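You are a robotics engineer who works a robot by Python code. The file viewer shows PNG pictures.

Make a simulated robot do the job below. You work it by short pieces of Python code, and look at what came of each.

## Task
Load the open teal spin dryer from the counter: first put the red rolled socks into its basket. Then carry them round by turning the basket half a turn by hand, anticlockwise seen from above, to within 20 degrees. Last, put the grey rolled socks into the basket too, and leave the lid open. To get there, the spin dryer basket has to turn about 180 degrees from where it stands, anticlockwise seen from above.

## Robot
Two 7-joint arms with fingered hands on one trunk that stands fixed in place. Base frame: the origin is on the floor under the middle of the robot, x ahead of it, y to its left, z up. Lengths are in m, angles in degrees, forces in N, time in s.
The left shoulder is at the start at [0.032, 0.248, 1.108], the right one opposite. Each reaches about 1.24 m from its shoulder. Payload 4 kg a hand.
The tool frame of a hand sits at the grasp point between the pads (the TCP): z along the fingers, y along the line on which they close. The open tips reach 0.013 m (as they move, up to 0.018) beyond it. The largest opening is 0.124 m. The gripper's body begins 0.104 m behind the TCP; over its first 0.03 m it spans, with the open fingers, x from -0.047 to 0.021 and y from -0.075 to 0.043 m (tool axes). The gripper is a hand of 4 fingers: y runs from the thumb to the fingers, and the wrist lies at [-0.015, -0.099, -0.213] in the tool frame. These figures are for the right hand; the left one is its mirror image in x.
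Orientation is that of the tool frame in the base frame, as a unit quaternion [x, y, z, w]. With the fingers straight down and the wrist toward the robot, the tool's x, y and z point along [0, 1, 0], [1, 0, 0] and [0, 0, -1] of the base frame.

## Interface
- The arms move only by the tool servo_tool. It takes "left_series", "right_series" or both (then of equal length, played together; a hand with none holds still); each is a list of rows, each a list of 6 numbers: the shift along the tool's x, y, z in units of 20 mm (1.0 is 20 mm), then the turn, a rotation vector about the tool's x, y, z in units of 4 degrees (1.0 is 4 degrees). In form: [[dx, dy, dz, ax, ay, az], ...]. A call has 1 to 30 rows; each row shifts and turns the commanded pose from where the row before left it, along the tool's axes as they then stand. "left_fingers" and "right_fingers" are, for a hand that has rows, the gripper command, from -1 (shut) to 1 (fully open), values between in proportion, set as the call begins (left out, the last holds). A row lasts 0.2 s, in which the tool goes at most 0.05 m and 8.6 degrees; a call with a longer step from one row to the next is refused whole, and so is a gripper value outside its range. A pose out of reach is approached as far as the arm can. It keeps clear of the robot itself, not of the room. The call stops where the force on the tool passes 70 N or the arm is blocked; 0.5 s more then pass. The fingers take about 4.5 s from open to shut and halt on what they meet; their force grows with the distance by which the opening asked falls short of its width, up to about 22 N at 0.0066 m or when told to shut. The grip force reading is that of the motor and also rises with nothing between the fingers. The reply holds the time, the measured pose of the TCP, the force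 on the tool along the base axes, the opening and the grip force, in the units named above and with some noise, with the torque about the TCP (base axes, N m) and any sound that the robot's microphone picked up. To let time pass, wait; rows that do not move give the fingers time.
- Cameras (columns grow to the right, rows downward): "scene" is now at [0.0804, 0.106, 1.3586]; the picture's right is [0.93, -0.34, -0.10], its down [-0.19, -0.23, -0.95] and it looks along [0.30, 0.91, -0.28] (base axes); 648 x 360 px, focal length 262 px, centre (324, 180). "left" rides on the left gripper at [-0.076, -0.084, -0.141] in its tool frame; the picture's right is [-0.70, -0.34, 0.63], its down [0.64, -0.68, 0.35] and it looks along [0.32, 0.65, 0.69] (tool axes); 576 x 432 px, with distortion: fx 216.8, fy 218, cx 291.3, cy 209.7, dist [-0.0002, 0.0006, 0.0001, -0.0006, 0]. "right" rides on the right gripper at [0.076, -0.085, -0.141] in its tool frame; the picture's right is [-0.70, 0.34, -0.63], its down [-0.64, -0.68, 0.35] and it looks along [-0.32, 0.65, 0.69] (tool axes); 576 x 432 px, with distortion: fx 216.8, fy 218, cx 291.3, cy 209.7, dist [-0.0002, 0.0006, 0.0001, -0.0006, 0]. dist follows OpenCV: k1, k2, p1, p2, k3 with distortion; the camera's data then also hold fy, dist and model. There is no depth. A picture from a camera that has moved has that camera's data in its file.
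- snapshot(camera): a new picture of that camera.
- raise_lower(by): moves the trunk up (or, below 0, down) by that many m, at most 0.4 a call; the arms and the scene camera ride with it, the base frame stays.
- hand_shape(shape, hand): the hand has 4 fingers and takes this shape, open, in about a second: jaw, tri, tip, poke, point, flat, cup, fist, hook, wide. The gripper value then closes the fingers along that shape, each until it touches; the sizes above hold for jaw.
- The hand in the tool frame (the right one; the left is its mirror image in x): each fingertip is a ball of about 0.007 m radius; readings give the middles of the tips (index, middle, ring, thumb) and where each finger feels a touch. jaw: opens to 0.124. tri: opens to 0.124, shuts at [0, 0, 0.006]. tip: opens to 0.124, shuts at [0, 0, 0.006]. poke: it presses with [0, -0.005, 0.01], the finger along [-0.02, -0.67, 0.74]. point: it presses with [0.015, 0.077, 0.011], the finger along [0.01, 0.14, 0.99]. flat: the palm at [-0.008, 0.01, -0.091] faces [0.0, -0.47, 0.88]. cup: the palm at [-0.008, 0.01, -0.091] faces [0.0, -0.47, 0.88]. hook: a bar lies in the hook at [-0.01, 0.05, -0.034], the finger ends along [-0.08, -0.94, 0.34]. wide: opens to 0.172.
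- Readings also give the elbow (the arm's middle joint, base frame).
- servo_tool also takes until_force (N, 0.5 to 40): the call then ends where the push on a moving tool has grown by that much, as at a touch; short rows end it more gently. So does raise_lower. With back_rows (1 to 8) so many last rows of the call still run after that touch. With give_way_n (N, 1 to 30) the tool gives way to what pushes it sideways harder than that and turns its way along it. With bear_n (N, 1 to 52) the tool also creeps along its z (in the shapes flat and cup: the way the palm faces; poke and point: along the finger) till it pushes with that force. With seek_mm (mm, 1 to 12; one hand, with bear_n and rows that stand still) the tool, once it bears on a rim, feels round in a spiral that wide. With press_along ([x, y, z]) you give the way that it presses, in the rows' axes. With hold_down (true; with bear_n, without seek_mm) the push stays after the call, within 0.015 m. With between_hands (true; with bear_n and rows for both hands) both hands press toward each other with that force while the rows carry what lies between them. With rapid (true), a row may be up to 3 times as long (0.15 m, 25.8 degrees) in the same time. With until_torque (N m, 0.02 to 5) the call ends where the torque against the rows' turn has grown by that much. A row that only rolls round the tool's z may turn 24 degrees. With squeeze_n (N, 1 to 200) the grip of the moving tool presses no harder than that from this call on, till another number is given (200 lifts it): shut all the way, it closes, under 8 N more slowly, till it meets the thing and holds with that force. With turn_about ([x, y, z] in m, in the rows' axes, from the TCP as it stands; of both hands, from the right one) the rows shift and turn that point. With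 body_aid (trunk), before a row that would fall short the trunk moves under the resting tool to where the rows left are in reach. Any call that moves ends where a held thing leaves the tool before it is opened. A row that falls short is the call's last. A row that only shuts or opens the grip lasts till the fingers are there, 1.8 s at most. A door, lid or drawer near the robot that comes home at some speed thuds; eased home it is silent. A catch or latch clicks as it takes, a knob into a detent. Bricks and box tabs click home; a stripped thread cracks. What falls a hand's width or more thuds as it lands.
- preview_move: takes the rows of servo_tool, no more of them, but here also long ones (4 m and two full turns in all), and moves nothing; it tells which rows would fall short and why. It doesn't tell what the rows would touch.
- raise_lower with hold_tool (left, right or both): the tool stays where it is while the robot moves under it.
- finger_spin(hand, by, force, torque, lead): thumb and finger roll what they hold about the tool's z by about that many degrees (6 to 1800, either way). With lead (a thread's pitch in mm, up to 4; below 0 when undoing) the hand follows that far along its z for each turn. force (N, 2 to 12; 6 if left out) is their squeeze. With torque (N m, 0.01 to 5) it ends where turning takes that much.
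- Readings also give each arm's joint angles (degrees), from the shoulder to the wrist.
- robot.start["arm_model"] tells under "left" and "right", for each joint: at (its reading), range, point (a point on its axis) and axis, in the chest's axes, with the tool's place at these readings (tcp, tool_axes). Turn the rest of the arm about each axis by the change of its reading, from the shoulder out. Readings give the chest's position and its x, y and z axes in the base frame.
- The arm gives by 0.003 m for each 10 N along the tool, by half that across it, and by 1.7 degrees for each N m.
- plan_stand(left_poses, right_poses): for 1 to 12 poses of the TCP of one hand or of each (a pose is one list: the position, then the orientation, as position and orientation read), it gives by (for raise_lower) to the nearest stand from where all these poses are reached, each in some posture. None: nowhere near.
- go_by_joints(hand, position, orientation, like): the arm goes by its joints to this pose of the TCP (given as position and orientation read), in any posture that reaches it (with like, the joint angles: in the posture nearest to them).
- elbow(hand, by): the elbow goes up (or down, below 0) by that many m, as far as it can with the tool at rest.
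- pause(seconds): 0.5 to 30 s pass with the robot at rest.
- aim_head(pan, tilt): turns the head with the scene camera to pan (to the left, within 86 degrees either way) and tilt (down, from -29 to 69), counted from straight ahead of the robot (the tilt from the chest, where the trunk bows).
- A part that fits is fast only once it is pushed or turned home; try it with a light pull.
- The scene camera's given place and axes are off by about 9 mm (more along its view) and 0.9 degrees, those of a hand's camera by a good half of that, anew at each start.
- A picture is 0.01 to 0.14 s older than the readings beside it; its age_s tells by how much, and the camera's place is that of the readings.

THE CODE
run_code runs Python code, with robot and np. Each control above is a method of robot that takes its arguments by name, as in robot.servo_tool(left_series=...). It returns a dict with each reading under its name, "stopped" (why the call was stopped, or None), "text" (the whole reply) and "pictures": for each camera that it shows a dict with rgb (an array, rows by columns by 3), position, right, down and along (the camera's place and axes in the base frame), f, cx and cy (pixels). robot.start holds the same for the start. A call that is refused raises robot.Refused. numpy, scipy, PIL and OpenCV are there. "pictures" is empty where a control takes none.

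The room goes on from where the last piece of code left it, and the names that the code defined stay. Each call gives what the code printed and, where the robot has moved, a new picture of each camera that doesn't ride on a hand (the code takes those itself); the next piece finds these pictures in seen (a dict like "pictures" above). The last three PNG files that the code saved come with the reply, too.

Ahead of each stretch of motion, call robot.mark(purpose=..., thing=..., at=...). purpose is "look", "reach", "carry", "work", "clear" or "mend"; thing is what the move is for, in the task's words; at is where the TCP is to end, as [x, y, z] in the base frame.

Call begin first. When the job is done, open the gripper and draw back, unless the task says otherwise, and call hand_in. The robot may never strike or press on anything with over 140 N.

Request:
begin()

```text
The code runs in /workdir/runs/start0.
time_s: 0.0
left_position: [0.4005, 0.6158, 1.5306]
left_orientation: [0.707, 0.707, -0.001, 0.001]
left_ft_force: [0.7, -0.1, 0.5]
left_wrist_torque: [0.01, 0.02, 0.0]
left_finger_gap: 0.1236
left_grip_force: 0.1
left_shape: jaw
left_fingertips: [[-0.0084, 0.0687, 0.0049], [0.0083, 0.0684, 0.0045], [0.026, 0.0701, 0.0], [0.0, -0.0688, 0.0012]]
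left_joint angles: [25.2, 123.6, 25.9, 84.5, 121.3, -96.8, 9.3]
left_elbow: [-0.0376, 0.672, 1.4006]
right_position: [0.628, 0.075, 1.4362]
right_orientation: [0.707, 0.707, -0.001, 0.0]
right_ft_force: [-0.2, 1.0, -0.6]
right_wrist_torque: [0.02, -0.03, 0.0]
right_finger_gap: 0.1237
right_grip_force: 0.1
right_shape: jaw
right_fingertips: [[0.0082, 0.0688, 0.0052], [-0.0085, 0.069, 0.0049], [-0.0256, 0.07, 0.0], [0.0001, -0.0693, 0.0004]]
right_joint angles: [134.0, 16.3, -75.5, 83.5, -90.9, 104.7, -112.7]
right_elbow: [0.4284, -0.3618, 1.4281]
trunk travel left (down, up): [-0.268, 0.209]
chest position: [-0.0049, 0.0035, 1.1091]
chest axes: [[0.994, -0.0004, -0.1091], [0.0, 1.0, -0.0036], [0.1091, 0.0036, 0.994]]
head pan, tilt: [69.9, 14.3]
at 0 s; pictures: scene
```

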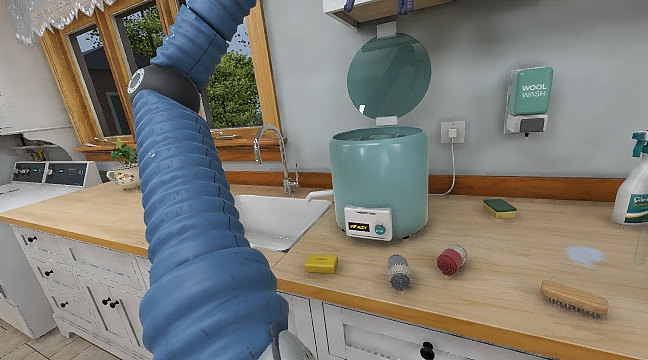

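```python
from PIL import Image
import cv2
print(robot.start.keys())
print(robot.start['arm_model'])
for c in ['scene','left','right']:
    r=robot.snapshot(camera=c)
    p=r['pictures'][c]
    print(c,{k:v for k,v in p.items() if k!='rgb'})
    globals()['p0_'+c]=p
    im=Image.fromarray(p['rgb']); im=im.resize((im.width*2,im.height*2),Image.LANCZOS); im.save(f'{c}0.png')
```

```text
dict_keys(['stopped', 'text', 'time_s', 'left_position', 'left_orientation', 'left_ft_force', 'left_wrist_torque', 'left_finger_gap', 'left_grip_force', 'left_shape', 'left_fingertips', 'left_joint angles', 'left_elbow', 'right_position', 'right_orientation', 'right_ft_force', 'right_wrist_torque', 'right_finger_gap', 'right_grip_force', 'right_shape', 'right_fingertips', 'right_joint angles', 'right_elbow', 'trunk travel left (down, up)', 'chest position', 'chest axes', 'head pan, tilt', 'pictures', 'arm_model'])
{'left': {'at': [25.21, 123.63, 25.95, 84.52, 121.3, -96.82, 9.32], 'range': [[-66.0, 170.0], [-23.0, 147.0], [-147.0, 147.0], [2.0, 144.0], [-164.0, 164.0], [-115.0, 115.0], [-172.0, 172.0]], 'point': [[0.0363, 0.1588, 0.0023], [0.0362, 0.2441, 0.0026], [-0.0009, 0.3737, 0.0811], [-0.0634, 0.6671, 0.2904], [0.0225, 0.673, 0.4228], [0.2283, 0.6194, 0.6704], [0.2661, 0.6197, 0.6304]], 'axis': [[0.0004, -1.0, -0.0036], [0.9034, -0.0012, 0.4287], [0.2378, -0.8307, -0.5033], [0.7161, 0.5, -0.487], [-0.6305, 0.1641, -0.7586], [-0.1162, -0.9863, -0.1168], [-0.6871, -0.005, 0.7266]], 'slides': [False, False, False, False, False, False, False], 'tcp': [0.3505, 0.6057, 0.4695], 'tool_axes': [[-0.0015, 1.0, 0.0056], [0.9938, 0.0008, 0.1115], [0.1115, 0.0057, -0.9938]]}, 'right': {'at': [134.02, 16.28, -75.46, 83.45, -90.87, 104.65, -112.73], 'range': [[-66.0, 170.0], [-23.0, 147.0], [-147.0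, 147.0], [2.0, 144.0], [-164.0, 164.0], [-115.0, 115.0], [-172.0, 172.0]], 'point': [[0.0364, -0.1667, 0.0011], [0.0364, -0.252, 0.0008], [0.1438, -0.2961, 0.1051], [0.395, -0.365, 0.3619], [0.4349, -0.2425, 0.4532], [0.4668, 0.0478, 0.5988], [0.5045, 0.0481, 0.5589]], 'axis': [[0.0004, -1.0, -0.0036], [0.6972, 0.0028, -0.7169], [0.6883, -0.2825, 0.6682], [-0.7252, -0.2435, 0.644], [0.0976, 0.8896, 0.4462], [-0.6705, 0.3901, -0.631], [0.6868, 0.0049, -0.7268]], 'slides': [False, False, False, False, False, False, False], 'tcp': [0.5889, 0.0642, 0.398], 'tool_axes': [[-0.0005, 1.0, 0.0063], [0.9938, -0.0002, 0.1111], [0.1111, 0.0063, -0.9938]]}}
scene {'position': array([0.0804, 0.106 , 1.3586]), 'right': array([ 0.9333, -0.3446, -0.1012]), 'down': array([-0.1901, -0.2349, -0.9532]), 'along': array([ 0.3047,  0.9089, -0.2847]), 'f': 261.8, 'cx': 324.0, 'cy': 180.0, 'age_s': 0.019}
left {'position': array([0.3155, 0.5395, 1.6724]), 'right': array([-0.3377, -0.6966, -0.6331]), 'down': array([-0.6813,  0.645 , -0.3462]), 'along': array([ 0.6495,  0.3144, -0.6923]), 'f': 216.8, 'cx': 291.3, 'cy': 209.7, 'fy': 218.0, 'dist': array([-0.0002,  0.0006,  0.0001, -0.0006,  0.    ]), 'model': 'radial', 'age_s': 0.023}
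right {'position': array([0.5449, 0.1504, 1.5774]), 'right': array([ 0.3363, -0.6962,  0.6342]), 'down': array([-0.6817, -0.6446, -0.3461]), 'along': array([ 0.6497, -0.3159, -0.6914]), 'f': 216.8, 'cx': 291.3, 'cy': 209.7, 'fy': 218.0, 'dist': array([-0.0002,  0.0006,  0.0001, -0.0006,  0.    ]), 'model': 'radial', 'age_s': 0.024}
at 0 s; pictures: scene0.png, left0.png, right0.png
```

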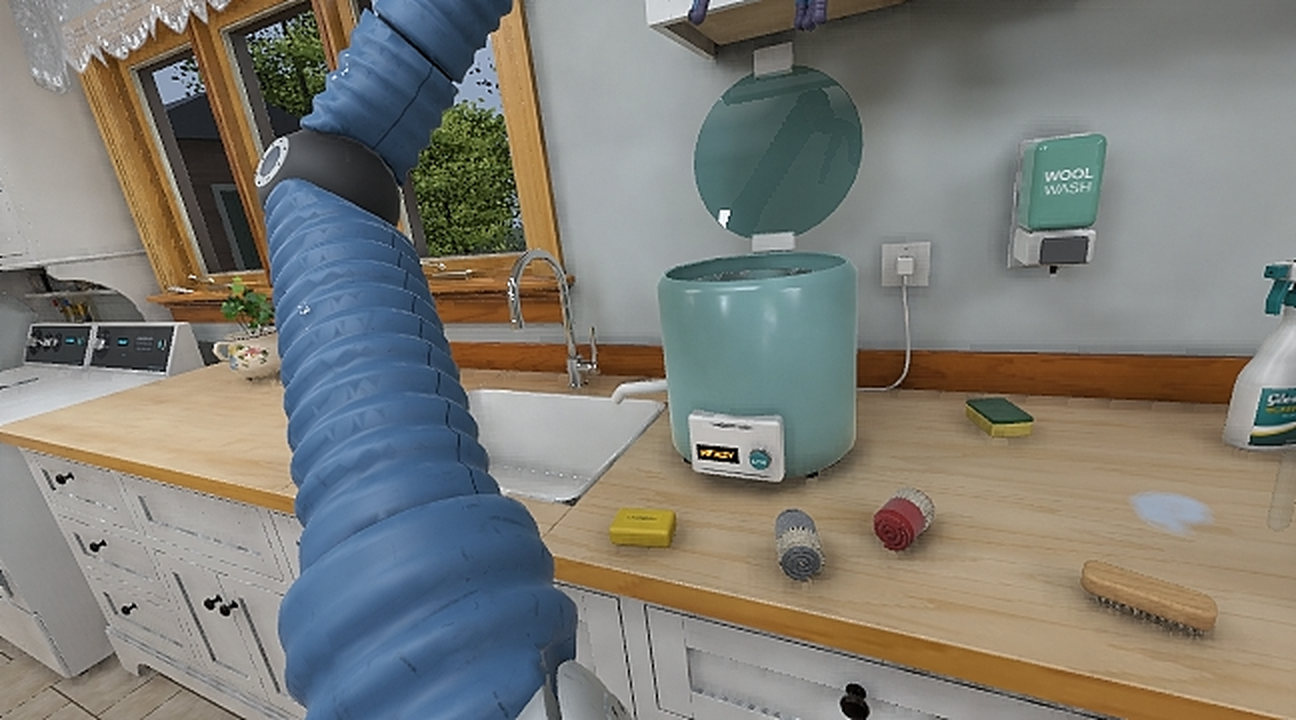

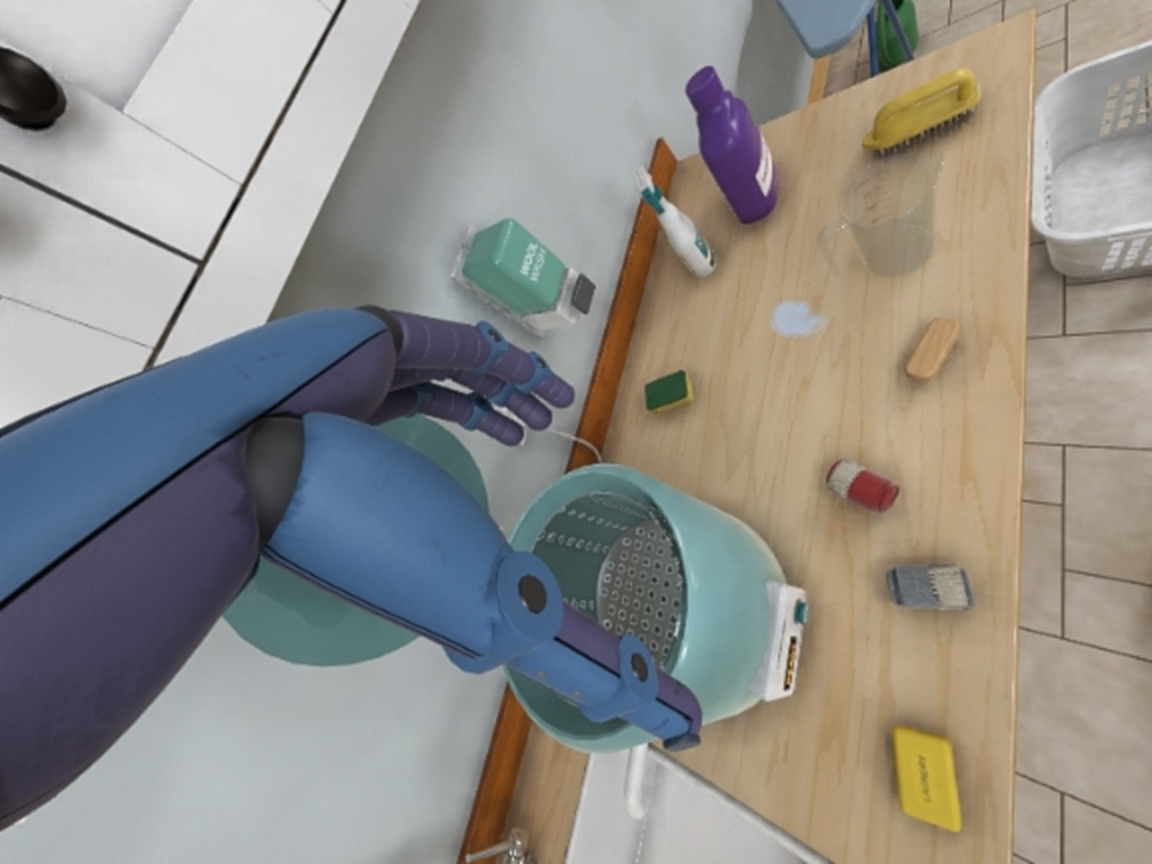

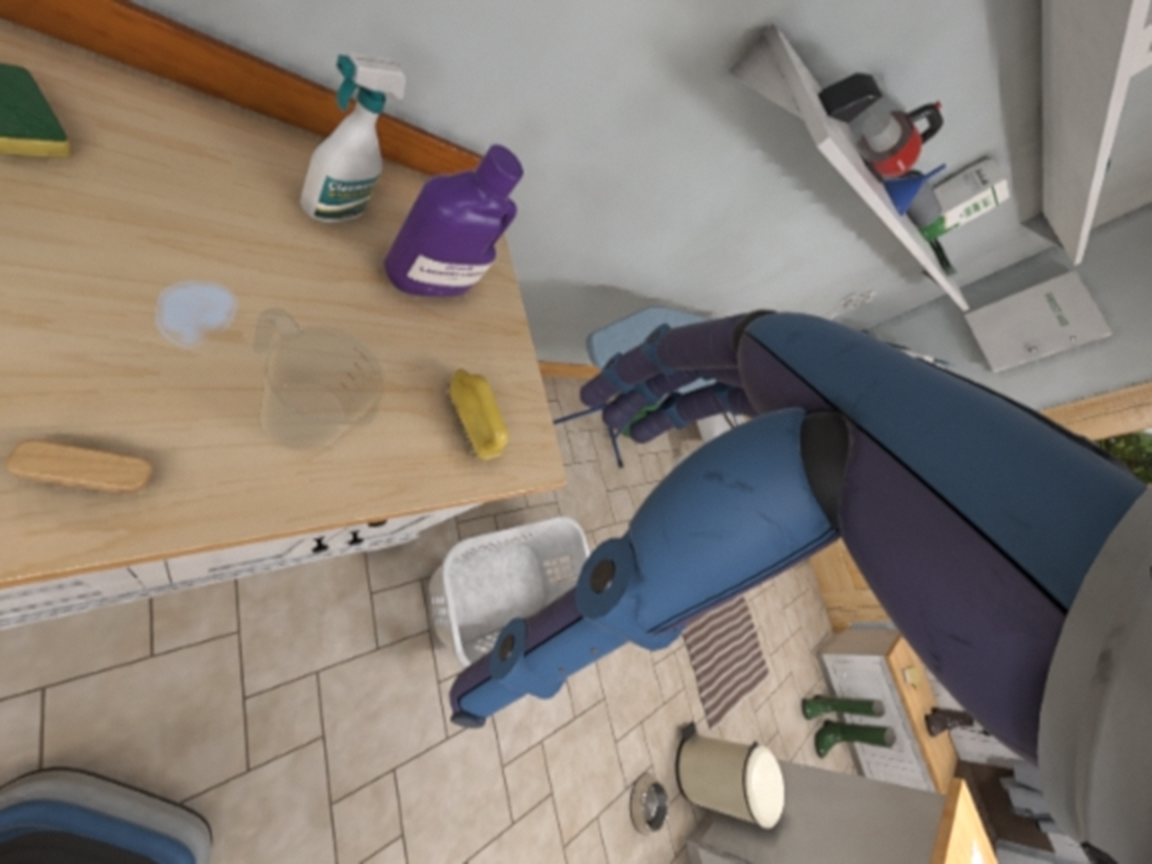

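```python
from scipy.spatial.transform import Rotation as Rot
def ray(p,u,v):
    if 'dist' in p:
        K=np.array([[p['f'],0,p['cx']],[0,p['fy'],p['cy']],[0,0,1]])
        x,y=cv2.undistortPoints(np.array([[[u,v]]],float),K,np.array(p['dist']))[0,0]
    else:
        x=(u-p['cx'])/p['f']; y=(v-p['cy'])/p['f']
    d=np.array(p['along'])+x*np.array(p['right'])+y*np.array(p['down'])
    return np.array(p['position']),d/np.linalg.norm(d)
def proj(p,X):
    X=np.atleast_2d(X)-p['position']
    z=X@p['along']
    return np.c_[p['cx']+p['f']*(X@p['right'])/z,p['cy']+p.get('fy',p['f'])*(X@p['down'])/z]
def tri(*obs):
    A=np.zeros((3,3));b=np.zeros(3);rs=[]
    for p,u,v in obs:
        o,d=ray(p,u,v);M=np.eye(3)-np.outer(d,d);A+=M;b+=M@o;rs.append((o,M))
    X=np.linalg.solve(A,b)
    return X.round(4),[round(float(np.linalg.norm(M@(X-o))),4) for o,M in rs]
def onz(p,u,v,z):
    o,d=ray(p,u,v);return o+d*(z-o[2])/d[2]
def crop(p,box,s,name,pts=None,grid=10):
    from PIL import ImageDraw
    im=Image.fromarray(p['rgb']).crop(box); im=im.resize((im.width*s,im.height*s),Image.BICUBIC)
    d=ImageDraw.Draw(im)
    if grid:
        for u in range((box[0]//grid+1)*grid,box[2],grid):
            x=(u-box[0]+.5)*s; d.line([x,0,x,6],fill='yellow'); 
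            if u%(2*grid)==0:d.text((x-8,7),str(u),fill='yellow')
        for v in range((box[1]//grid+1)*grid,box[3],grid):
            y=(v-box[1]+.5)*s; d.line([0,y,6,y],fill='yellow'); d.text((8,y-5),str(v),fill='yellow')
    if pts is not None:
        for u,v in pts:
            x=(u-box[0]+.5)*s;y=(v-box[1]+.5)*s;d.ellipse([x-1.5,y-1.5,x+1.5,y+1.5],fill='red')
    im.save(name)
crop(p0_scene,(290,100,490,300),5,'a.png')
crop(p0_left,(230,210,420,400),6,'b.png')
crop(p0_left,(390,210,520,432),5,'c.png')
print('red',tri((p0_scene,451.5,259.5),(p0_left,431,243)))
print('grey',tri((p0_scene,400,272),(p0_left,465,293.5)))
print('soap',tri((p0_scene,321.5,260),(p0_left,463,389)))
print('sponge',tri((p0_scene,499.5,204.5),(p0_left,333,195)))
print('puddle',tri((p0_scene,585,255),(p0_left,398,159.5),(p0_right,97,156)))
print('brush',tri((p0_scene,574,294),(p0_left,466.5,174),(p0_right,40,233)))
```

```text
red (array([0.5129, 0.5179, 0.9749]), [0.0007, 0.0007])
grey (array([0.3797, 0.5395, 0.9726]), [0.0036, 0.0036])
soap (array([0.236 , 0.6759, 0.9711]), [0.0055, 0.0055])
sponge (array([0.8594, 0.661 , 0.9848]), [0.0044, 0.0044])
puddle (array([0.816 , 0.4049, 0.9506]), [0.0105, 0.004, 0.0076])
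brush (array([0.6159, 0.3273, 0.9762]), [0.0078, 0.0054, 0.0077])
at 0 s; pictures: a.png, b.png, c.png
```

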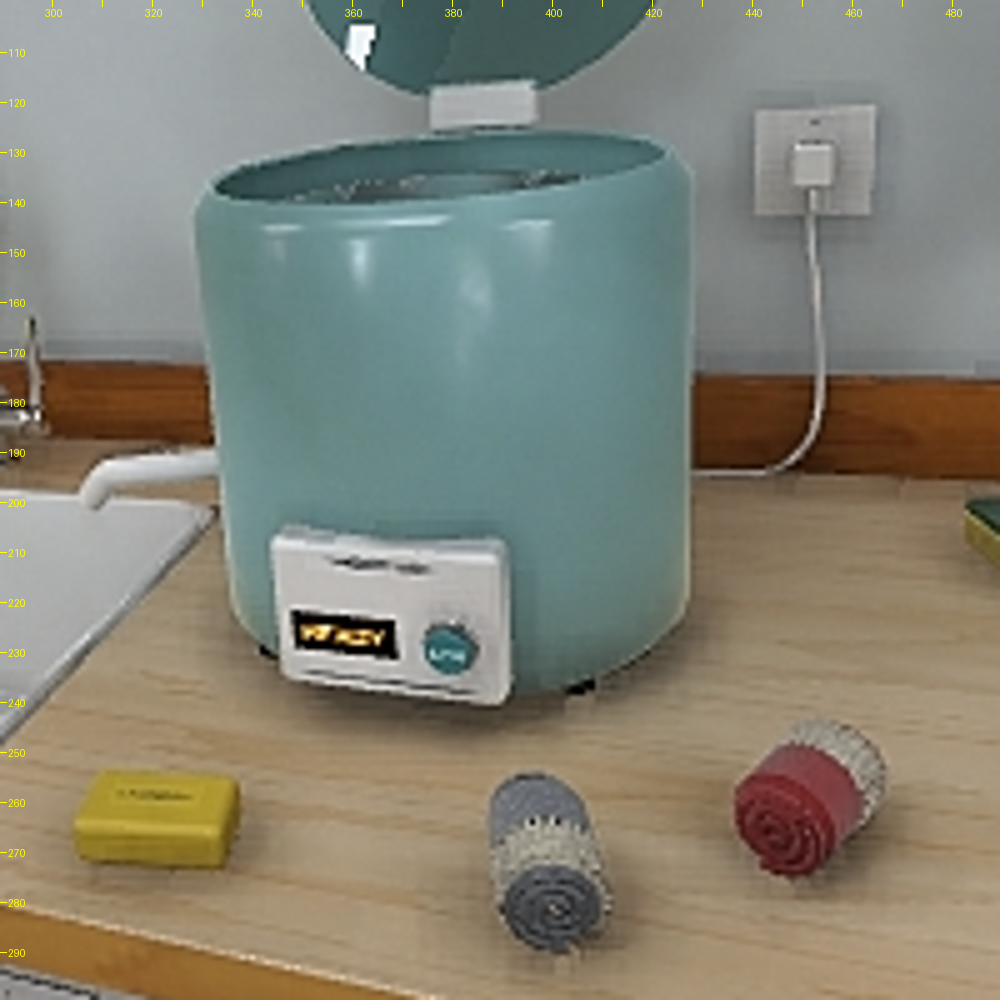

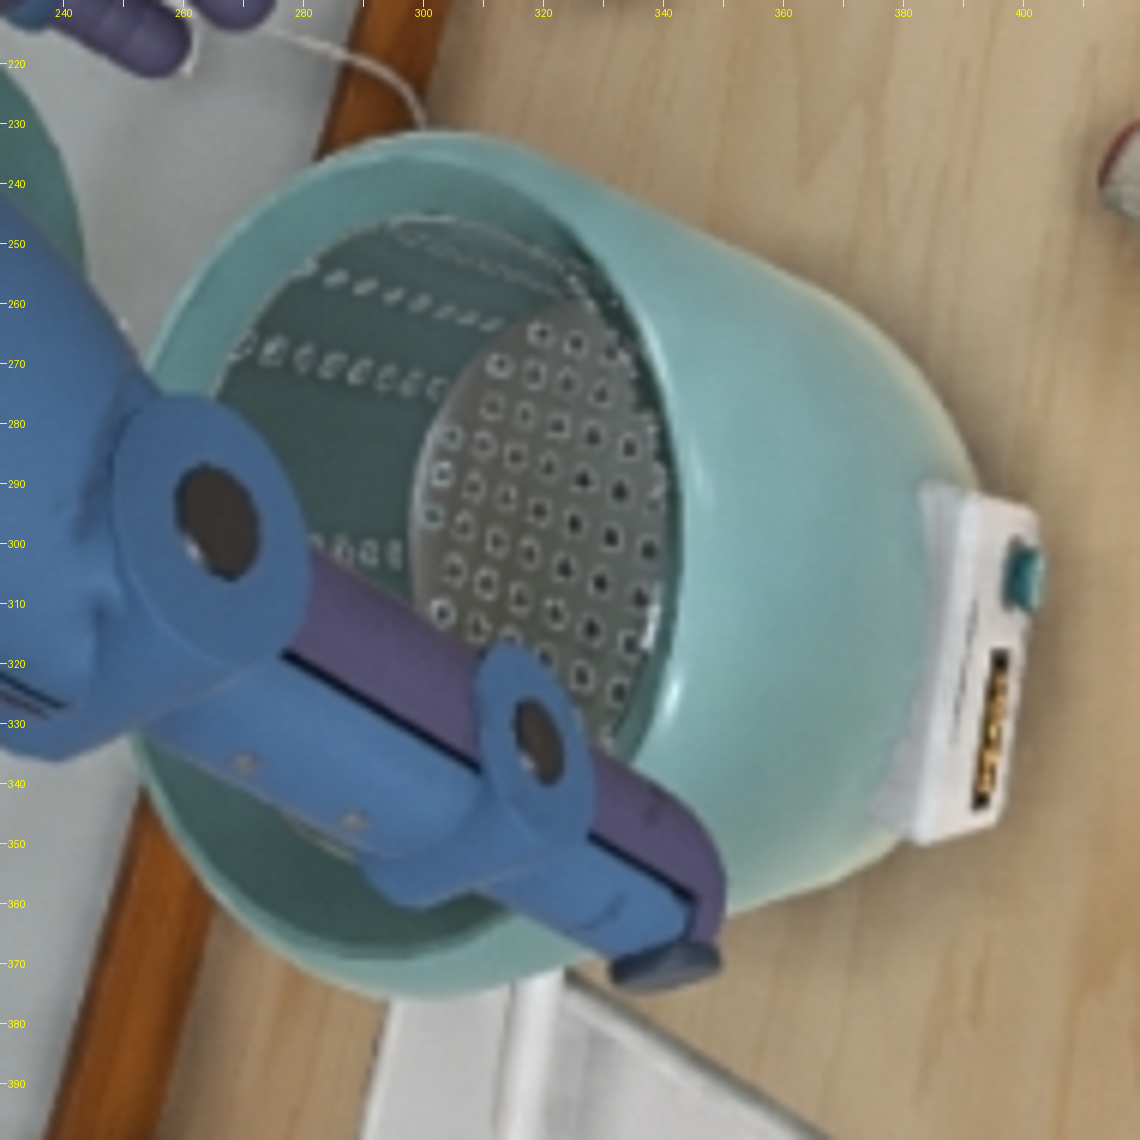

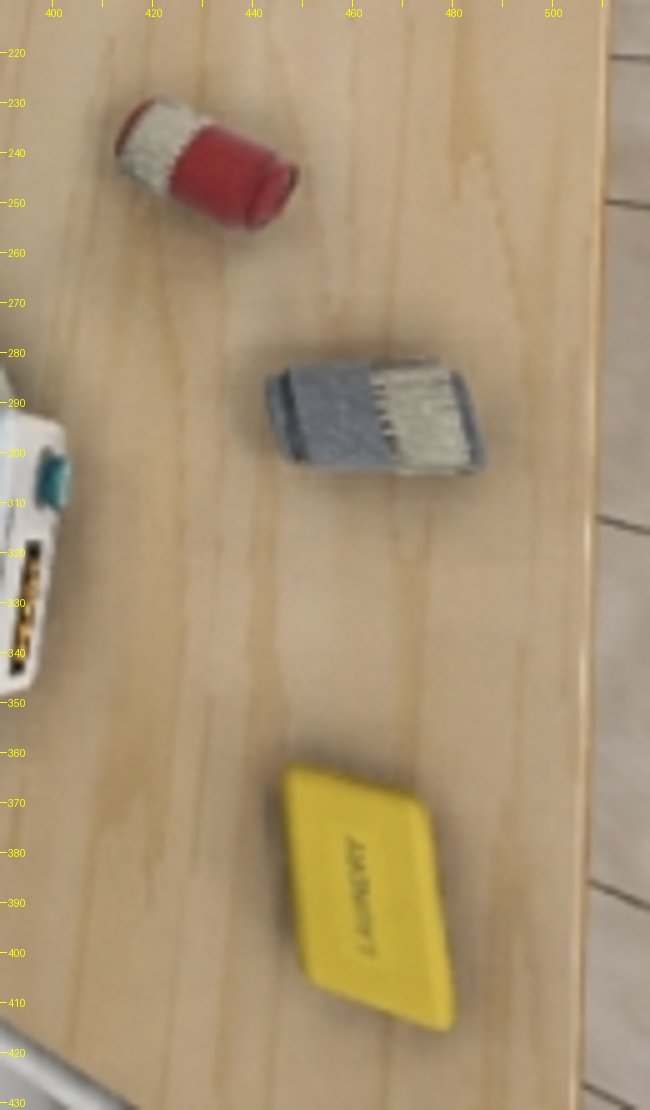

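```python
from scipy.optimize import least_squares
def un(pts,box,s): return [(x/s+box[0]-.5,y/s+box[1]-.5) for x,y in pts]
L=un([(440,157),(540,190),(620,280),(665,390),(683,520),(675,640),(650,730),(480,930),(370,958),(280,935),(200,850),(160,775),(170,365),(230,260),(320,185)],(230,210),6)
S=un([(215,188),(260,200),(350,203),(450,197),(550,186),(630,170),(668,152),(640,137),(560,133),(450,136),(350,147),(270,163)],(290,100),5)
def circ(c,r,z,n=720):
    t=np.linspace(0,2*np.pi,n,endpoint=False);return np.c_[c[0]+r*np.cos(t),c[1]+r*np.sin(t),np.full(n,z)]
def cres(p,pts,c,r,z):
    P=proj(p,circ(c,r,z,3000));return [np.min(np.linalg.norm(P-q,axis=1)) for q in np.array(pts)]
f=least_squares(lambda x:cres(p0_left,L,x[:2],x[2],x[3])+cres(p0_scene,S,x[:2],x[2],x[3]),[.5,.8,.13,1.26],diff_step=1e-3)
print(f.x,f.fun.round(1))
C=f.x[:2]
# basket rim
Lb=un([(430,213),(500,225),(560,255),(360,230),(300,270),(245,335),(215,390),(300,830),(350,857)],(230,210),6)
Sb=un([(300,195),(350,184),(420,176),(500,172),(570,172)],(290,100),5)
g=least_squares(lambda x:cres(p0_left,Lb,C,x[0],x[1])+cres(p0_scene,Sb,C,x[0],x[1]),[.11,1.22],diff_step=1e-3);print(g.x,g.fun.round(1))
Lf=un([(560,300),(500,335),(450,395),(420,460),(410,530),(415,600)],(230,210),6)
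h=least_squares(lambda x:cres(p0_left,Lf,C,x[0],x[1]),[.11,1.1],diff_step=1e-3);print(h.x,h.fun.round(1))
print('button',tri((p0_scene,379.5,229),(p0_left,401,305)))
print('disp',tri((p0_scene,358.5,226),(p0_left,394,330.5)))
pts=np.vstack([circ(C,f.x[2],f.x[3],90),circ(C,*g.x,90),circ(C,*h.x,90)])
crop(p0_left,(230,210,420,400),6,'b.png',proj(p0_left,pts))
crop(p0_scene,(290,0,490,250),4,'a.png',proj(p0_scene,pts))
```

```text
[0.51403462 0.83351382 0.14164145 1.25095788] [0.8 1.6 0.7 0.2 0.8 0.6 0.6 0.7 0.7 1.7 0.1 0.4 1.6 0.8 0.3 0.5 0.1 0.3
 0.2 0.2 0.1 0.9 0.2 0.1 0.2 0.  0.4]
[0.12367445 1.22618558] [0.4 0.3 0.9 0.4 0.3 0.3 0.6 0.9 1.6 0.1 0.2 0.2 0.1 0.2]
[0.12365373 1.0579582 ] [0.  0.  0.1 0.3 0.  0.2]
button (array([0.4183, 0.6786, 1.0082]), [0.0002, 0.0002])
disp (array([0.3793, 0.7316, 1.0047]), [0.001, 0.001])
at 0 s; pictures: b.png, a.png
```

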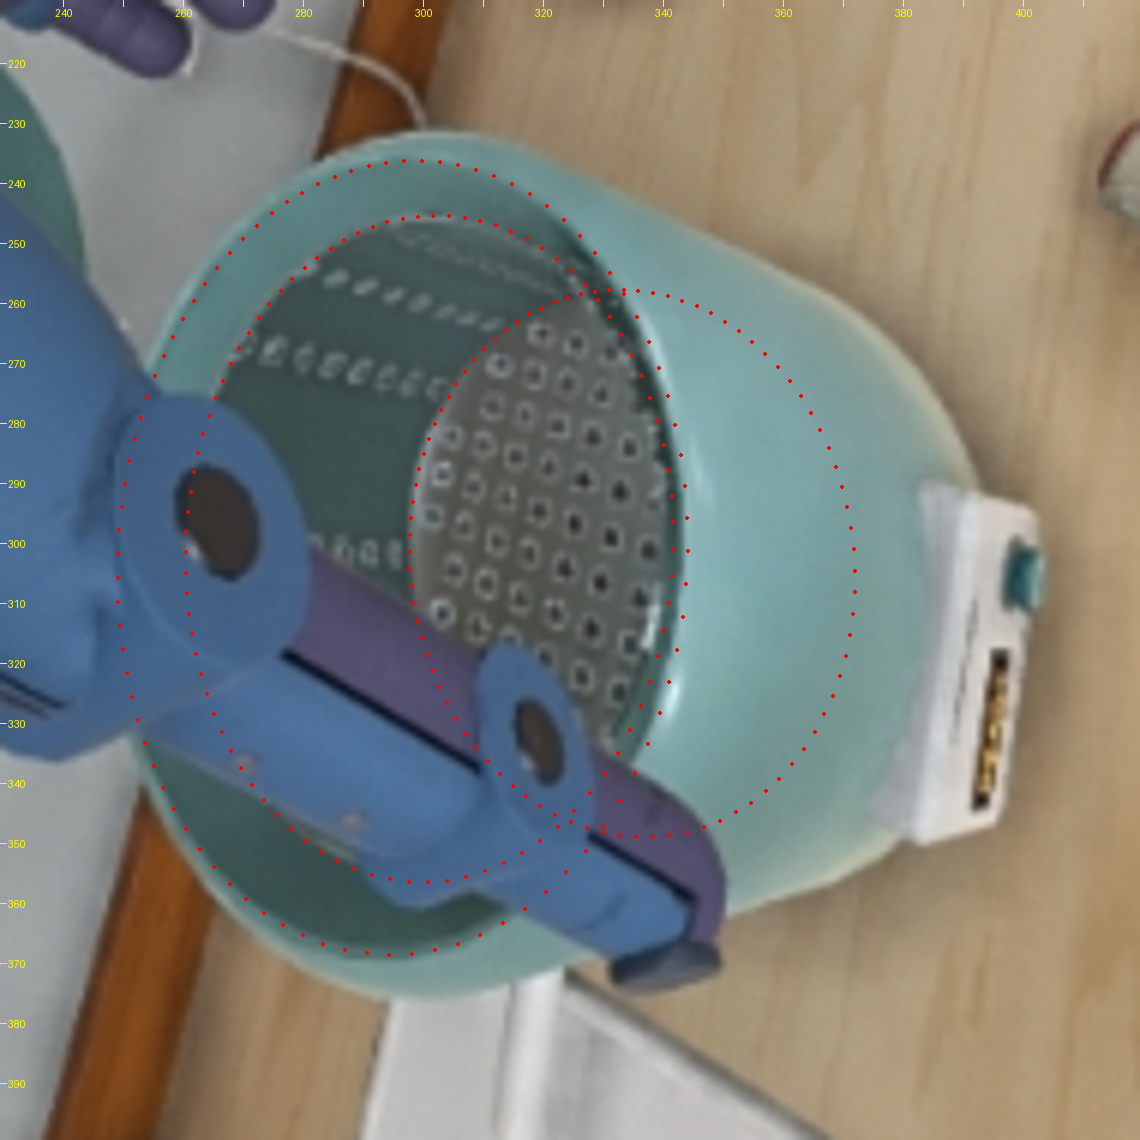

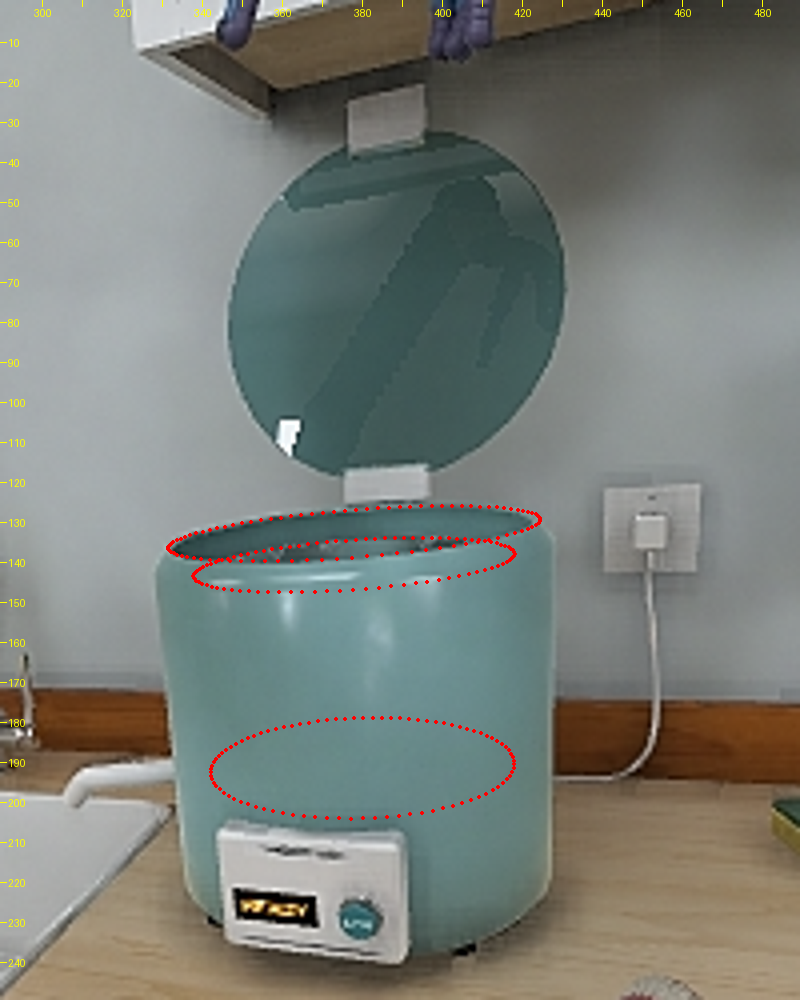

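```python
np.set_printoptions(precision=4,suppress=True,linewidth=160)
ZC=0.95
e=[onz(p0_left,u,v,ZC) for u,v in [(517,8),(511.5,221),(508.5,313),(506,425)]]
print(np.array(e))
e2=[onz(p0_scene,u,v,ZC) for u,v in [(0,214),(280,278.5),(647,355)]];print(np.array(e2))
ed=e[0]-e[-1];ed/=np.linalg.norm(ed);print('edge dir',ed,np.degrees(np.arctan2(ed[1],ed[0])))
nw=np.array([-ed[1],ed[0],0]);print('normal',nw,'edge d',e[1]@nw)
b=[onz(p0_left,u,v,ZC) for u,v in [(339,81),(302,215),(265,361),(252,420)]];print([x@nw for x in b])
b2=[onz(p0_scene,u,v,ZC) for u,v in [(460,194.5),(600,202)]];print([x@nw for x in b2])
print('dryer',np.r_[C,0]@nw,np.r_[C,0]@ed)
def onpl(p,u,v,n,d):
    o,r=ray(p,u,v);return o+r*(d-o@n)/(r@n)
W=np.mean([x@nw for x in b])+0.015
cb=onpl(p0_scene,357,29,nw,W);print('cab back corner',cb,cb@ed)
cf=onz(p0_scene,323.5,12,cb[2]);print('cab front corner',cf,cf@nw,cf@ed)
cf=onpl(p0_scene,323.5,12,ed,cb@ed);print('cab front corner',cf,cf@nw,cf@ed)
for u,v in [(209,3),(135,155)]:
    x=onz(p0_left,u,v,cb[2]);print('cab lower edge',x,x@nw)
# lid
for u,v in [(386,120)]:
    x=onpl(p0_scene,u,v,nw,np.r_[C,0]@nw+.15);print('hinge',x,x@ed)
crop(p0_left,(0,0,330,400),3,'b.png',grid=20)
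```

```text
[[ 0.9653 -0.1663  0.95  ]
 [ 0.4599  0.3471  0.95  ]
 [ 0.3096  0.5014  0.95  ]
 [ 0.1602  0.6529  0.95  ]]
[[-1.1819  1.9883  0.95  ]
 [ 0.1302  0.6791  0.95  ]
 [ 0.5992  0.2335  0.95  ]]
edge dir [ 0.701  -0.7132  0.    ] -45.49642680591594
normal [0.7132 0.701  0.    ] edge d 0.5713129903541905
[np.float64(1.2283762347074214), np.float64(1.2415250364092385), np.float64(1.2348289903315055), np.float64(1.223375943416538)]
[np.float64(1.2400075968894997), np.float64(1.2376776824481202)]
dryer 0.9508675813716743 -0.23415317884902856
cab back corner [0.6293 1.1388 1.6189] -0.3710611220615444
cab front corner [0.4185 0.9497 1.6189] 0.9641972210451139 -0.3839865572529833
cab front corner [0.4065 0.9198 1.6097] 0.9346939348536516 -0.37106112206154435
cab lower edge [0.9266 0.5253 1.6189] 1.0291017225132828
cab lower edge [0.6953 0.7731 1.6189] 1.0377808706913858
hinge [0.6194 0.9403 1.2732] -0.2364238091580288
at 0 s; pictures: b.png
```

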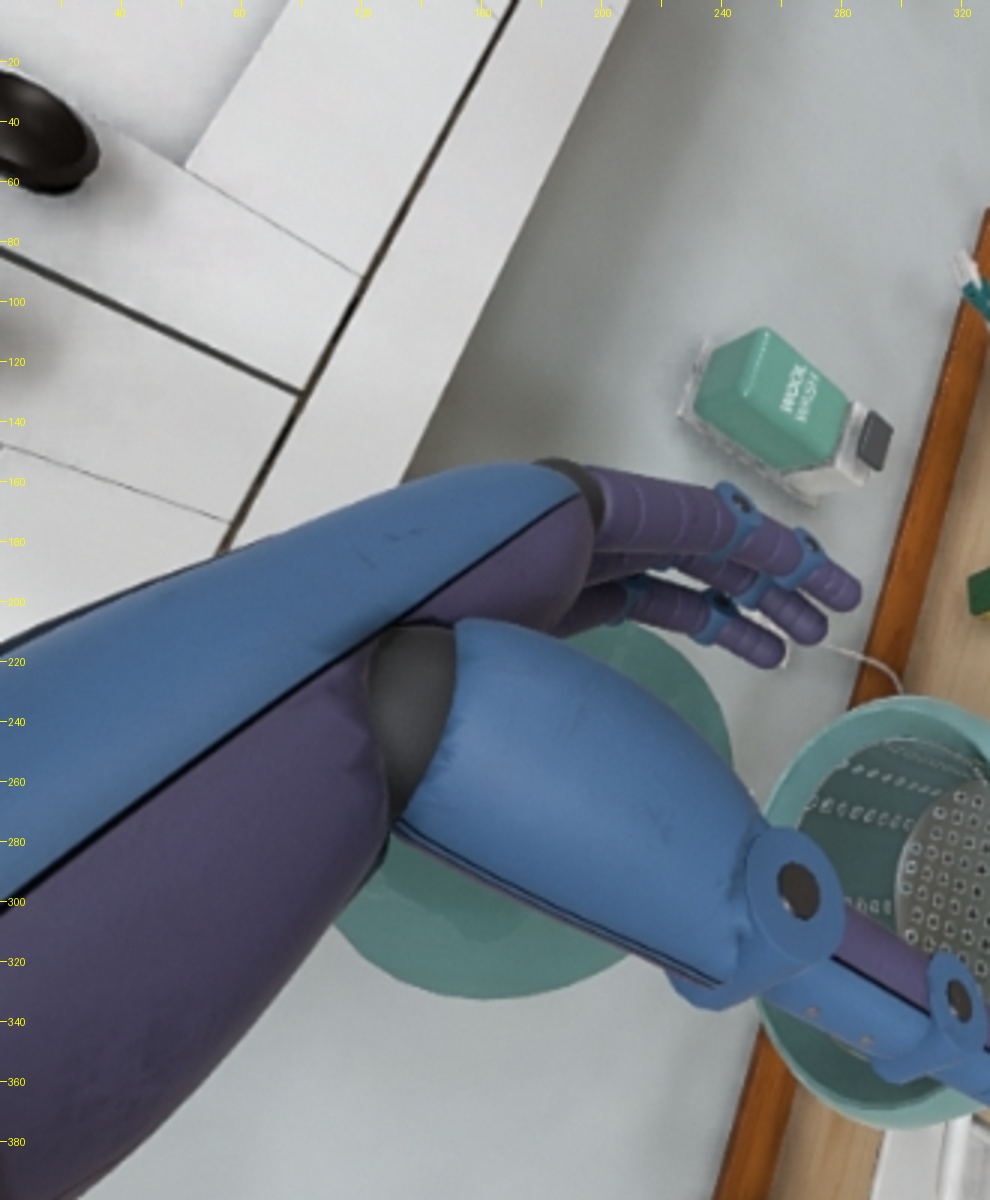

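```python
AM=robot.start['arm_model']['left']
q_at=np.array(AM['at']);PT=np.array(AM['point']);AX=np.array(AM['axis']);AX/=np.linalg.norm(AX,axis=1)[:,None];RG=np.array(AM['range'])
chest=(np.array(robot.start['chest position']),np.array(robot.start['chest axes']).T)
def fk(q,ch=None):
    cp,cR=ch or chest
    R=np.eye(3);t=np.zeros(3);pts=[]
    for i in range(7):
        pts.append(R@PT[i]+t)
        Ri=Rot.from_rotvec(AX[i]*np.radians(q[i]-q_at[i])).as_matrix()
        t=t+R@(PT[i]-Ri@PT[i]);R=R@Ri
    p=R@np.array(AM['tcp'])+t;Rt=R@np.array(AM['tool_axes']).T
    return cp+cR@p,cR@Rt,np.array(pts)@cR.T+cp
def ori(h,tilt=0,roll=0):
    # h heading of tool y; tilt>0: wrist goes over the TCP (fingers side dips)
    R0=np.array([[0,1,0],[1,0,0],[0,0,-1.]]).T
    return Rot.from_euler('z',h,degrees=True).as_matrix()@R0@Rot.from_euler('x',tilt,degrees=True).as_matrix()@Rot.from_euler('y',roll,degrees=True).as_matrix()
def ik(p,R,q0,ch=None,w=1e-4,ez=None):
    def f(q):
        a,b,pts=fk(q,ch)
        r=np.r_[(a-p),0.3*Rot.from_matrix(b@R.T).as_rotvec(),w*np.radians(q-q0)]
        if ez is not None:r=np.r_[r,0.02*(pts[3,2]-ez)]
        return r
    s=least_squares(f,np.clip(q0,RG[:,0]+1.1,RG[:,1]-1.1),bounds=(RG[:,0]+1,RG[:,1]-1))
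    return s.x,np.linalg.norm(s.fun[:6])
print(fk(q_at)); print(ori(0,20)@[0.015,-.099,-.213])
for n,(a,b) in dict(red=((416,236),(445,249.5)),grey=((445,292),(484,294))).items():
    A=onz(p0_left,*a,.98);B=onz(p0_left,*b,.98);d=A-B;print(n,(A+B)/2,np.linalg.norm(d),np.degrees(np.arctan2(d[1],d[0])))
print('red end',onz(p0_scene,446.5,266,.976),'grey end',onz(p0_scene,400.5,281,.974))
for n,(a,b) in dict(red=((434,234.5),(425,251.5)),grey=((464,281.5),(464,303.5))).items():
    o,d1=ray(p0_left,*a);o,d2=ray(p0_left,*b);D=np.linalg.norm(onz(p0_left,*a,.975)-o);print(n,'dia',D*np.arccos(d1@d2))
for n,(a,b) in dict(red=((441,252),(460,267)),grey=((387.5,271),(410.5,271))).items():
    o,d1=ray(p0_scene,*a);o,d2=ray(p0_scene,*b);D=np.linalg.norm(onz(p0_scene,*np.mean([a,b],0),.975)-o);print(n,'dia',D*np.arccos(d1@d2))
for name,p,R in [('red110',[.513,.518,.98],ori(112)),('red-70',[.513,.518,.98],ori(-68)),('grey138',[.38,.54,.98],ori(138)),('grey-42',[.38,.54,.98],ori(-42)),('in45',[.53,.88,1.09],ori(45,10)),('in0',[.56,.85,1.09],ori(0,10)),('in-40',[.56,.81,1.09],ori(-40,10)),('in90',[.49,.88,1.09],ori(90,10))]:
    for ez in (1.3,1.45,1.6):
        q,e=ik(np.array(p),R,q_at,ez=ez);print(name,ez,q.round(0),round(e,4),fk(q)[2][3].round(2))
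```

```text
(array([0.3947, 0.6107, 1.5354]), array([[-0.0009,  1.    ,  0.0024],
       [ 1.    ,  0.0008,  0.0021],
       [ 0.0021,  0.0024, -1.    ]]), array([[ 0.0314,  0.1623,  1.1069],
       [ 0.0314,  0.2476,  1.1069],
       [ 0.0031,  0.3775,  1.1885],
       [-0.0362,  0.6717,  1.4023],
       [ 0.0636,  0.678 ,  1.5245],
       [ 0.2952,  0.6252,  1.7483],
       [ 0.3284,  0.6254,  1.7045]]))
[-0.0202  0.015   0.234 ]
red [0.515  0.5188 0.98  ] 0.07715363237757492 23.037610460390127
grey [0.3783 0.5428 0.98  ] 0.07444379445387628 57.11388641998728
red end [0.483  0.5036 0.976 ] grey end [0.3647 0.5107 0.974 ]
red dia 0.05344814791708959
grey dia 0.05093077475812854
red dia 0.04953544861183761
grey dia 0.0504151345773769
red110 1.3 [ -21.  115.   27.  123.   91. -109.  154.] 0.0 [0.17 0.71 1.3 ]
red110 1.45 [-11. 135.   5. 123. 101. -87. 151.] 0.0 [0.18 0.61 1.45]
red110 1.6 [-11. 146.  -2. 123. 107. -76. 148.] 0.0 [0.19 0.54 1.51]
red-70 1.3 [-65.  87.  82. 116. 120. -74. -46.] 0.0 [0.04 0.77 1.11]
red-70 1.45 [-65.  87.  82. 116. 120. -74. -46.] 0.0001 [0.04 0.77 1.11]
red-70 1.6 [-65.  87.  82. 116. 120. -74. -46.] 0.0001 [0.04 0.77 1.11]
grey138 1.3 [  5. 130.  -9. 132. 110. -95. 171.] 0.0003 [0.07 0.65 1.43]
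grey138 1.45 [  5. 132. -10. 132. 111. -92. 170.] 0.0 [0.08 0.64 1.45]
grey138 1.6 [  1. 146. -15. 132. 117. -78. 164.] 0.0 [0.11 0.55 1.53]
grey-42 1.3 [-65.  67.  89. 132. 109. -72. -22.] 0.0 [-0.13  0.74  1.05]
grey-42 1.45 [-65.  67.  89. 132. 109. -72. -22.] 0.0001 [-0.13  0.74  1.05]
grey-42 1.6 [-65.  67.  89. 132. 109. -72. -22.] 0.0001 [-0.13  0.74  1.05]
in45 1.3 [-65.  88.  96.  87.  71. -93.  35.] 0.0 [0.05 0.77 1.12]
in45 1.45 [-65.  88.  96.  87.  71. -93.  35.] 0.0001 [0.05 0.77 1.12]
in45 1.6 [-65.  88.  96.  87.  71. -93.  35.] 0.0001 [0.05 0.77 1.12]
in0 1.3 [ 15. 112. -12.  82. 118. -64. -13.] 0.0 [0.04 0.73 1.3 ]
in0 1.45 [  0. 134. -29.  82. 158. -47. -36.] 0.0 [0.1  0.63 1.45]
in0 1.6 [ -1. 136. -30.  82. 163. -47. -39.] 0.0001 [0.11 0.62 1.46]
in-40 1.3 [  8. 112.  -6.  80. 134. -74. -55.] 0.0 [0.06 0.73 1.3 ]
in-40 1.45 [ -0. 130. -22.  80. 163. -64. -73.] 0.0 [0.1  0.66 1.42]
in-40 1.6 [ -0. 130. -22.  80. 163. -64. -73.] 0.0001 [0.1  0.66 1.42]
in90 1.3 [ 25. 113. -19.  91.  85. -87.  84.] 0.0 [0.   0.73 1.3 ]
in90 1.45 [  9. 133. -29.  91. 107. -64.  81.] 0.0 [0.05 0.64 1.45]
in90 1.6 [ -3. 146. -38.  91. 128. -49.  72.] 0.0 [0.12 0.56 1.52]
at 0 s; pictures: none, as the robot has not moved
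```

```python
from scipy.spatial.transform import Slerp
def jac(q,ch=None):
    p,R,_=fk(q,ch);J=np.zeros((6,7))
    for i in range(7):
        d=q.copy();d[i]+=.01;a,b,_=fk(d,ch);J[:,i]=np.r_[a-p,.3*Rot.from_matrix(b@R.T).as_rotvec()]/np.radians(.01)
    return J
def track(q,p1,R1,ch=None,n=25):
    p0,R0,_=fk(q,ch);sl=Slerp([0,1],Rot.from_matrix([R0,R1]));q=q.copy()
    for s in np.linspace(0,1,n+1)[1:]:
        for k in range(3):
            a,b,_=fk(q,ch);e=np.r_[p0+s*(np.array(p1)-p0)-a,.3*Rot.from_matrix(sl(s).as_matrix()@b.T).as_rotvec()]
            q+=np.degrees(np.linalg.pinv(jac(q,ch))@e)
    return q
def selfm(q,ch=None):
    p,R,_=fk(q,ch);out=[]
    for sg in (1,-1):
        x=q.copy();prev=None
        for k in range(30):
            J=jac(x,ch);n=np.linalg.svd(J)[2][-1]
            if prev is None:n=n*sg*np.sign(fk(x+n,ch)[2][3,2]-fk(x,ch)[2][3,2])
            elif n@prev<0:n=-n
            prev=n;x=x+4*n
            a,b,_=fk(x,ch);x+=np.degrees(np.linalg.pinv(J)@np.r_[p-a,.3*Rot.from_matrix(R@b.T).as_rotvec()])
            if k%6==5:out.append((sg*k,x.copy()))
    return sorted(out,key=lambda t:t[0])
for dz in (0,0.15):
    ch=(chest[0]+[0,0,dz],chest[1]);q=q_at.copy();print('dz',dz)
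    for name,p,R in [('abv',[.513,.518,1.12],ori(-66)),('red-66',[.513,.518,.98],ori(-66)),('up',[.5,.58,1.3],ori(-55)),('over',[.56,.82,1.31],ori(-30,10)),('in',[.56,.82,1.09],ori(-30,10)),('over',[.56,.82,1.31],ori(-30,10)),('up',[.4,.6,1.28],ori(-30)),('grey',[.38,.54,.98],ori(-30))]:
        q=track(q,p,R,ch);print(name,q.round(0),fk(q,ch)[2][3].round(2),fk(q,ch)[2][5].round(2))
print(robot.plan_stand(left_poses=[list(p)+list(Rot.from_matrix(R).as_quat()) for p,R in [([.513,.518,.98],ori(-66)),([.56,.82,1.09],ori(-30,10)),([.38,.54,.98],ori(-30)),([.5,.58,1.3],ori(-55))]])['text'])
```

```text
dz 0
abv [ 11.  95.  18. 111. 127. -81. -40.] [0.06 0.76 1.16] [0.49 0.61 1.33]
red-66 [  6.  78.  20. 116. 111. -84. -39.] [0.07 0.76 1.01] [0.49 0.61 1.19]
up [ 12. 106.  27.  96. 135. -89. -34.] [0.05 0.74 1.27] [0.46 0.67 1.51]
over [ -3. 117.  23.  62. 128. -93. -42.] [0.1  0.71 1.34] [0.52 0.86 1.54]
in [  9.  97.  12.  81. 111. -84. -37.] [0.06 0.76 1.18] [0.52 0.86 1.32]
over [ -3. 117.  22.  62. 128. -93. -42.] [0.1  0.71 1.34] [0.52 0.86 1.54]
up [  43.   82.   22.  110.  109. -110.    1.] [0.09 0.76 1.08] [0.32 0.66 1.49]
grey [  15.   42.   46.  135.   84. -122.   -6.] [0.11 0.62 0.75] [0.3  0.6  1.19]
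dz 0.15
abv [  20.   62.   17.  116.  101. -100.  -34.] [0.12 0.71 1.04] [0.49 0.61 1.33]
red-66 [  7.  54.  19. 117.  91. -96. -44.] [0.07 0.67 0.96] [0.49 0.61 1.19]
up [  36.   78.   11.  108.  112. -100.  -25.] [0.11 0.76 1.19] [0.46 0.67 1.51]
over [  67.   75.  -15.   76.   86. -111.  -33.] [0.17 0.75 1.22] [0.52 0.86 1.54]
in [ 31.  96. -25.  85. 113. -69. -40.] [0.04 0.77 1.31] [0.52 0.86 1.32]
over [  67.   75.  -14.   76.   86. -112.  -33.] [0.17 0.75 1.22] [0.52 0.86 1.54]
up [ 64. 119. -41. 121. 127. -64. -22.] [-0.15  0.71  1.4 ] [0.32 0.66 1.49]
grey [ 55. 117. -71. 135. 100. -28. -16.] [-0.11  0.73  1.4 ] [0.3  0.6  1.19]
by: 0.0
at 0 s; pictures: scene
```

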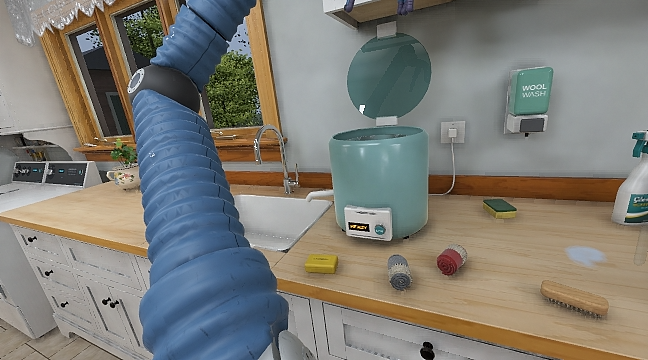

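```python
from scipy.interpolate import CubicSpline, PchipInterpolator
last=robot.start
def pose(r=None):
    r=r or last
    return np.array(r['left_position'],float),Rot.from_quat(r['left_orientation']).as_matrix()
def to_rows(poses,start=None):
    p,R=start or pose();rows=[]
    for a,b in poses:
        rows.append(list(np.r_[R.T@(a-p)/.02,np.degrees(Rot.from_matrix(R.T@b).as_rotvec())/4]));p,R=a,b
    return [[float(x) for x in r] for r in rows]
def plan(wps,vs=.04,ws=7.,start=None,ramp=3):
    p,R=start or pose()
    P=np.array([p]+[np.array(w[0],float) for w in wps]);Rs=Rot.from_matrix([R]+[w[1] for w in wps])
    seg=[max(np.linalg.norm(P[i+1]-P[i])/vs,np.degrees((Rs[i].inv()*Rs[i+1]).magnitude())/ws,1e-3) for i in range(len(P)-1)]
    T=np.r_[0,np.cumsum(seg)];sp=PchipInterpolator(T,P);sl=Slerp(T,Rs)
    tt=np.linspace(0,T[-1],1000);pp=sp(tt);rr=sl(tt)
    ds=np.maximum(np.linalg.norm(np.diff(pp,axis=0),axis=1)/vs,np.degrees((rr[:-1].inv()*rr[1:]).magnitude())/ws)
    S=np.r_[0,np.cumsum(ds)]
    n=1
    while True:
        v=np.minimum(1,np.minimum(np.arange(1,n+1),np.arange(n,0,-1))/(ramp+.0))
        if v.sum()>=S[-1]:break
        n+=1
    s=np.cumsum(v)/v.sum()*S[-1];t=np.clip(np.interp(s,S,tt),0,T[-1])
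    return [(sp(x),sl(x).as_matrix()) for x in t]
def show(r):
    print('t',r['time_s'],'stop',r['stopped'],'pos',r['left_position'],'F',r['left_ft_force'],'T',r['left_wrist_torque'],'gap',r['left_finger_gap'],'grip',r['left_grip_force'],'\n  q',r['left_joint angles'],'elbow',r['left_elbow'],{k:v for k,v in r.items() if 'touch' in k or 'sound' in k})
def run(poses,fingers=None,**kw):
    global last
    rows=to_rows(poses)
    for i in range(0,len(rows),30):
        a=dict(left_series=rows[i:i+30],**kw)
        if fingers is not None and i==0:a['left_fingers']=fingers
        last=robot.servo_tool(**a);show(last)
        if last['stopped']:break
    return last
def gv(gap):return 2*gap/.124-1
def snap(c='left'):return robot.snapshot(camera=c)['pictures'][c]
def big(p,name,s=2):
    im=Image.fromarray(p['rgb']);im.resize((im.width*s,im.height*s),Image.LANCZOS).save(name)
Rr=ori(-66,8)
pl=plan([([.512,.517,1.10],Rr)])
print(len(pl));r=robot.preview_move(left_series=to_rows(pl));print({k:v for k,v in r.items() if k!='pictures'})
```

```text
14
{'stopped': None, 'text': 'every row is in reach\nleft fingertips at the last pose, as now bent (base frame): [[0.531, 0.453, 1.087], [0.546, 0.46, 1.087], [0.562, 0.465, 1.092], [0.482, 0.58, 1.111]]', 'every row is in reach': '', 'left fingertips at the last pose, as now bent (base frame)': [[0.531, 0.453, 1.087], [0.546, 0.46, 1.087], [0.562, 0.465, 1.092], [0.482, 0.58, 1.111]]}
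at 0 s; pictures: scene
```

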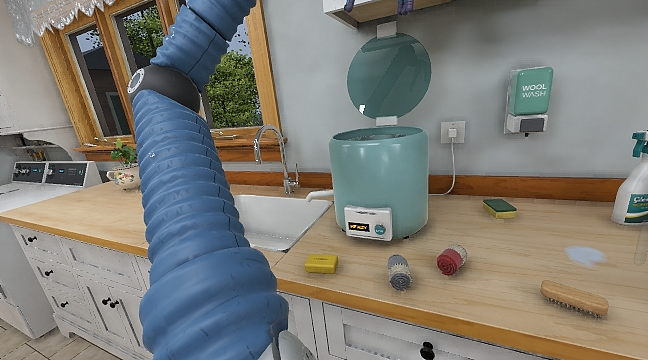

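```python
robot.mark(purpose='reach',thing='red rolled socks',at=[.513,.518,.98])
r=run(pl,fingers=gv(.092));print(r['text'])
p1=snap();big(p1,'l.png')
```

```text
t 3.9 stop None pos [0.5119, 0.5173, 1.1032] F [-0.3, 0.2, -0.7] T [-0.02, -0.02, -0.01] gap 0.0916 grip 0.0 
  q [7.4, 99.4, 18.7, 113.4, 124.6, -81.4, -38.2] elbow [0.0611, 0.757, 1.2034] {}
time_s: 3.9
left_position: [0.5119, 0.5173, 1.1032]
left_orientation: [0.976, 0.207, -0.014, -0.071]
left_ft_force: [-0.3, 0.2, -0.7]
left_wrist_torque: [-0.02, -0.02, -0.01]
left_finger_gap: 0.0916
left_grip_force: 0.0
left_shape: jaw
left_fingertips: [[-0.0073, 0.0528, 0.0048], [0.0089, 0.0528, 0.0047], [0.0251, 0.0539, -0.0002], [0.0005, -0.0538, 0.004]]
left_joint angles: [7.4, 99.4, 18.7, 113.4, 124.6, -81.4, -38.2]
left_elbow: [0.0611, 0.757, 1.2034]
right_position: [0.6278, 0.075, 1.4366]
right_orientation: [0.707, 0.707, -0.001, 0.001]
right_ft_force: [0.4, -0.9, 0.0]
right_wrist_torque: [-0.01, 0.01, 0.01]
right_finger_gap: 0.1237
right_grip_force: 0.0
right_shape: jaw
right_fingertips: [[0.0082, 0.0688, 0.0052], [-0.0085, 0.069, 0.0049], [-0.0256, 0.07, 0.0], [0.0001, -0.0693, 0.0004]]
right_joint angles: [134.1, 16.3, -75.4, 83.5, -90.8, 104.8, -112.7]
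right_elbow: [0.4296, -0.3614, 1.4289]
left joints allow a turn about the tool's z of: [130.0, -210.0]
trunk travel left (down, up): [-0.268, 0.209]
chest position: [-0.0028, 0.005, 1.1095]
chest axes: [[0.994, -0.0005, -0.1097], [0.0001, 1.0, -0.0038], [0.1097, 0.0038, 0.994]]
head pan, tilt: [69.9, 14.3]
at 4 s; pictures: scene, l.png
```

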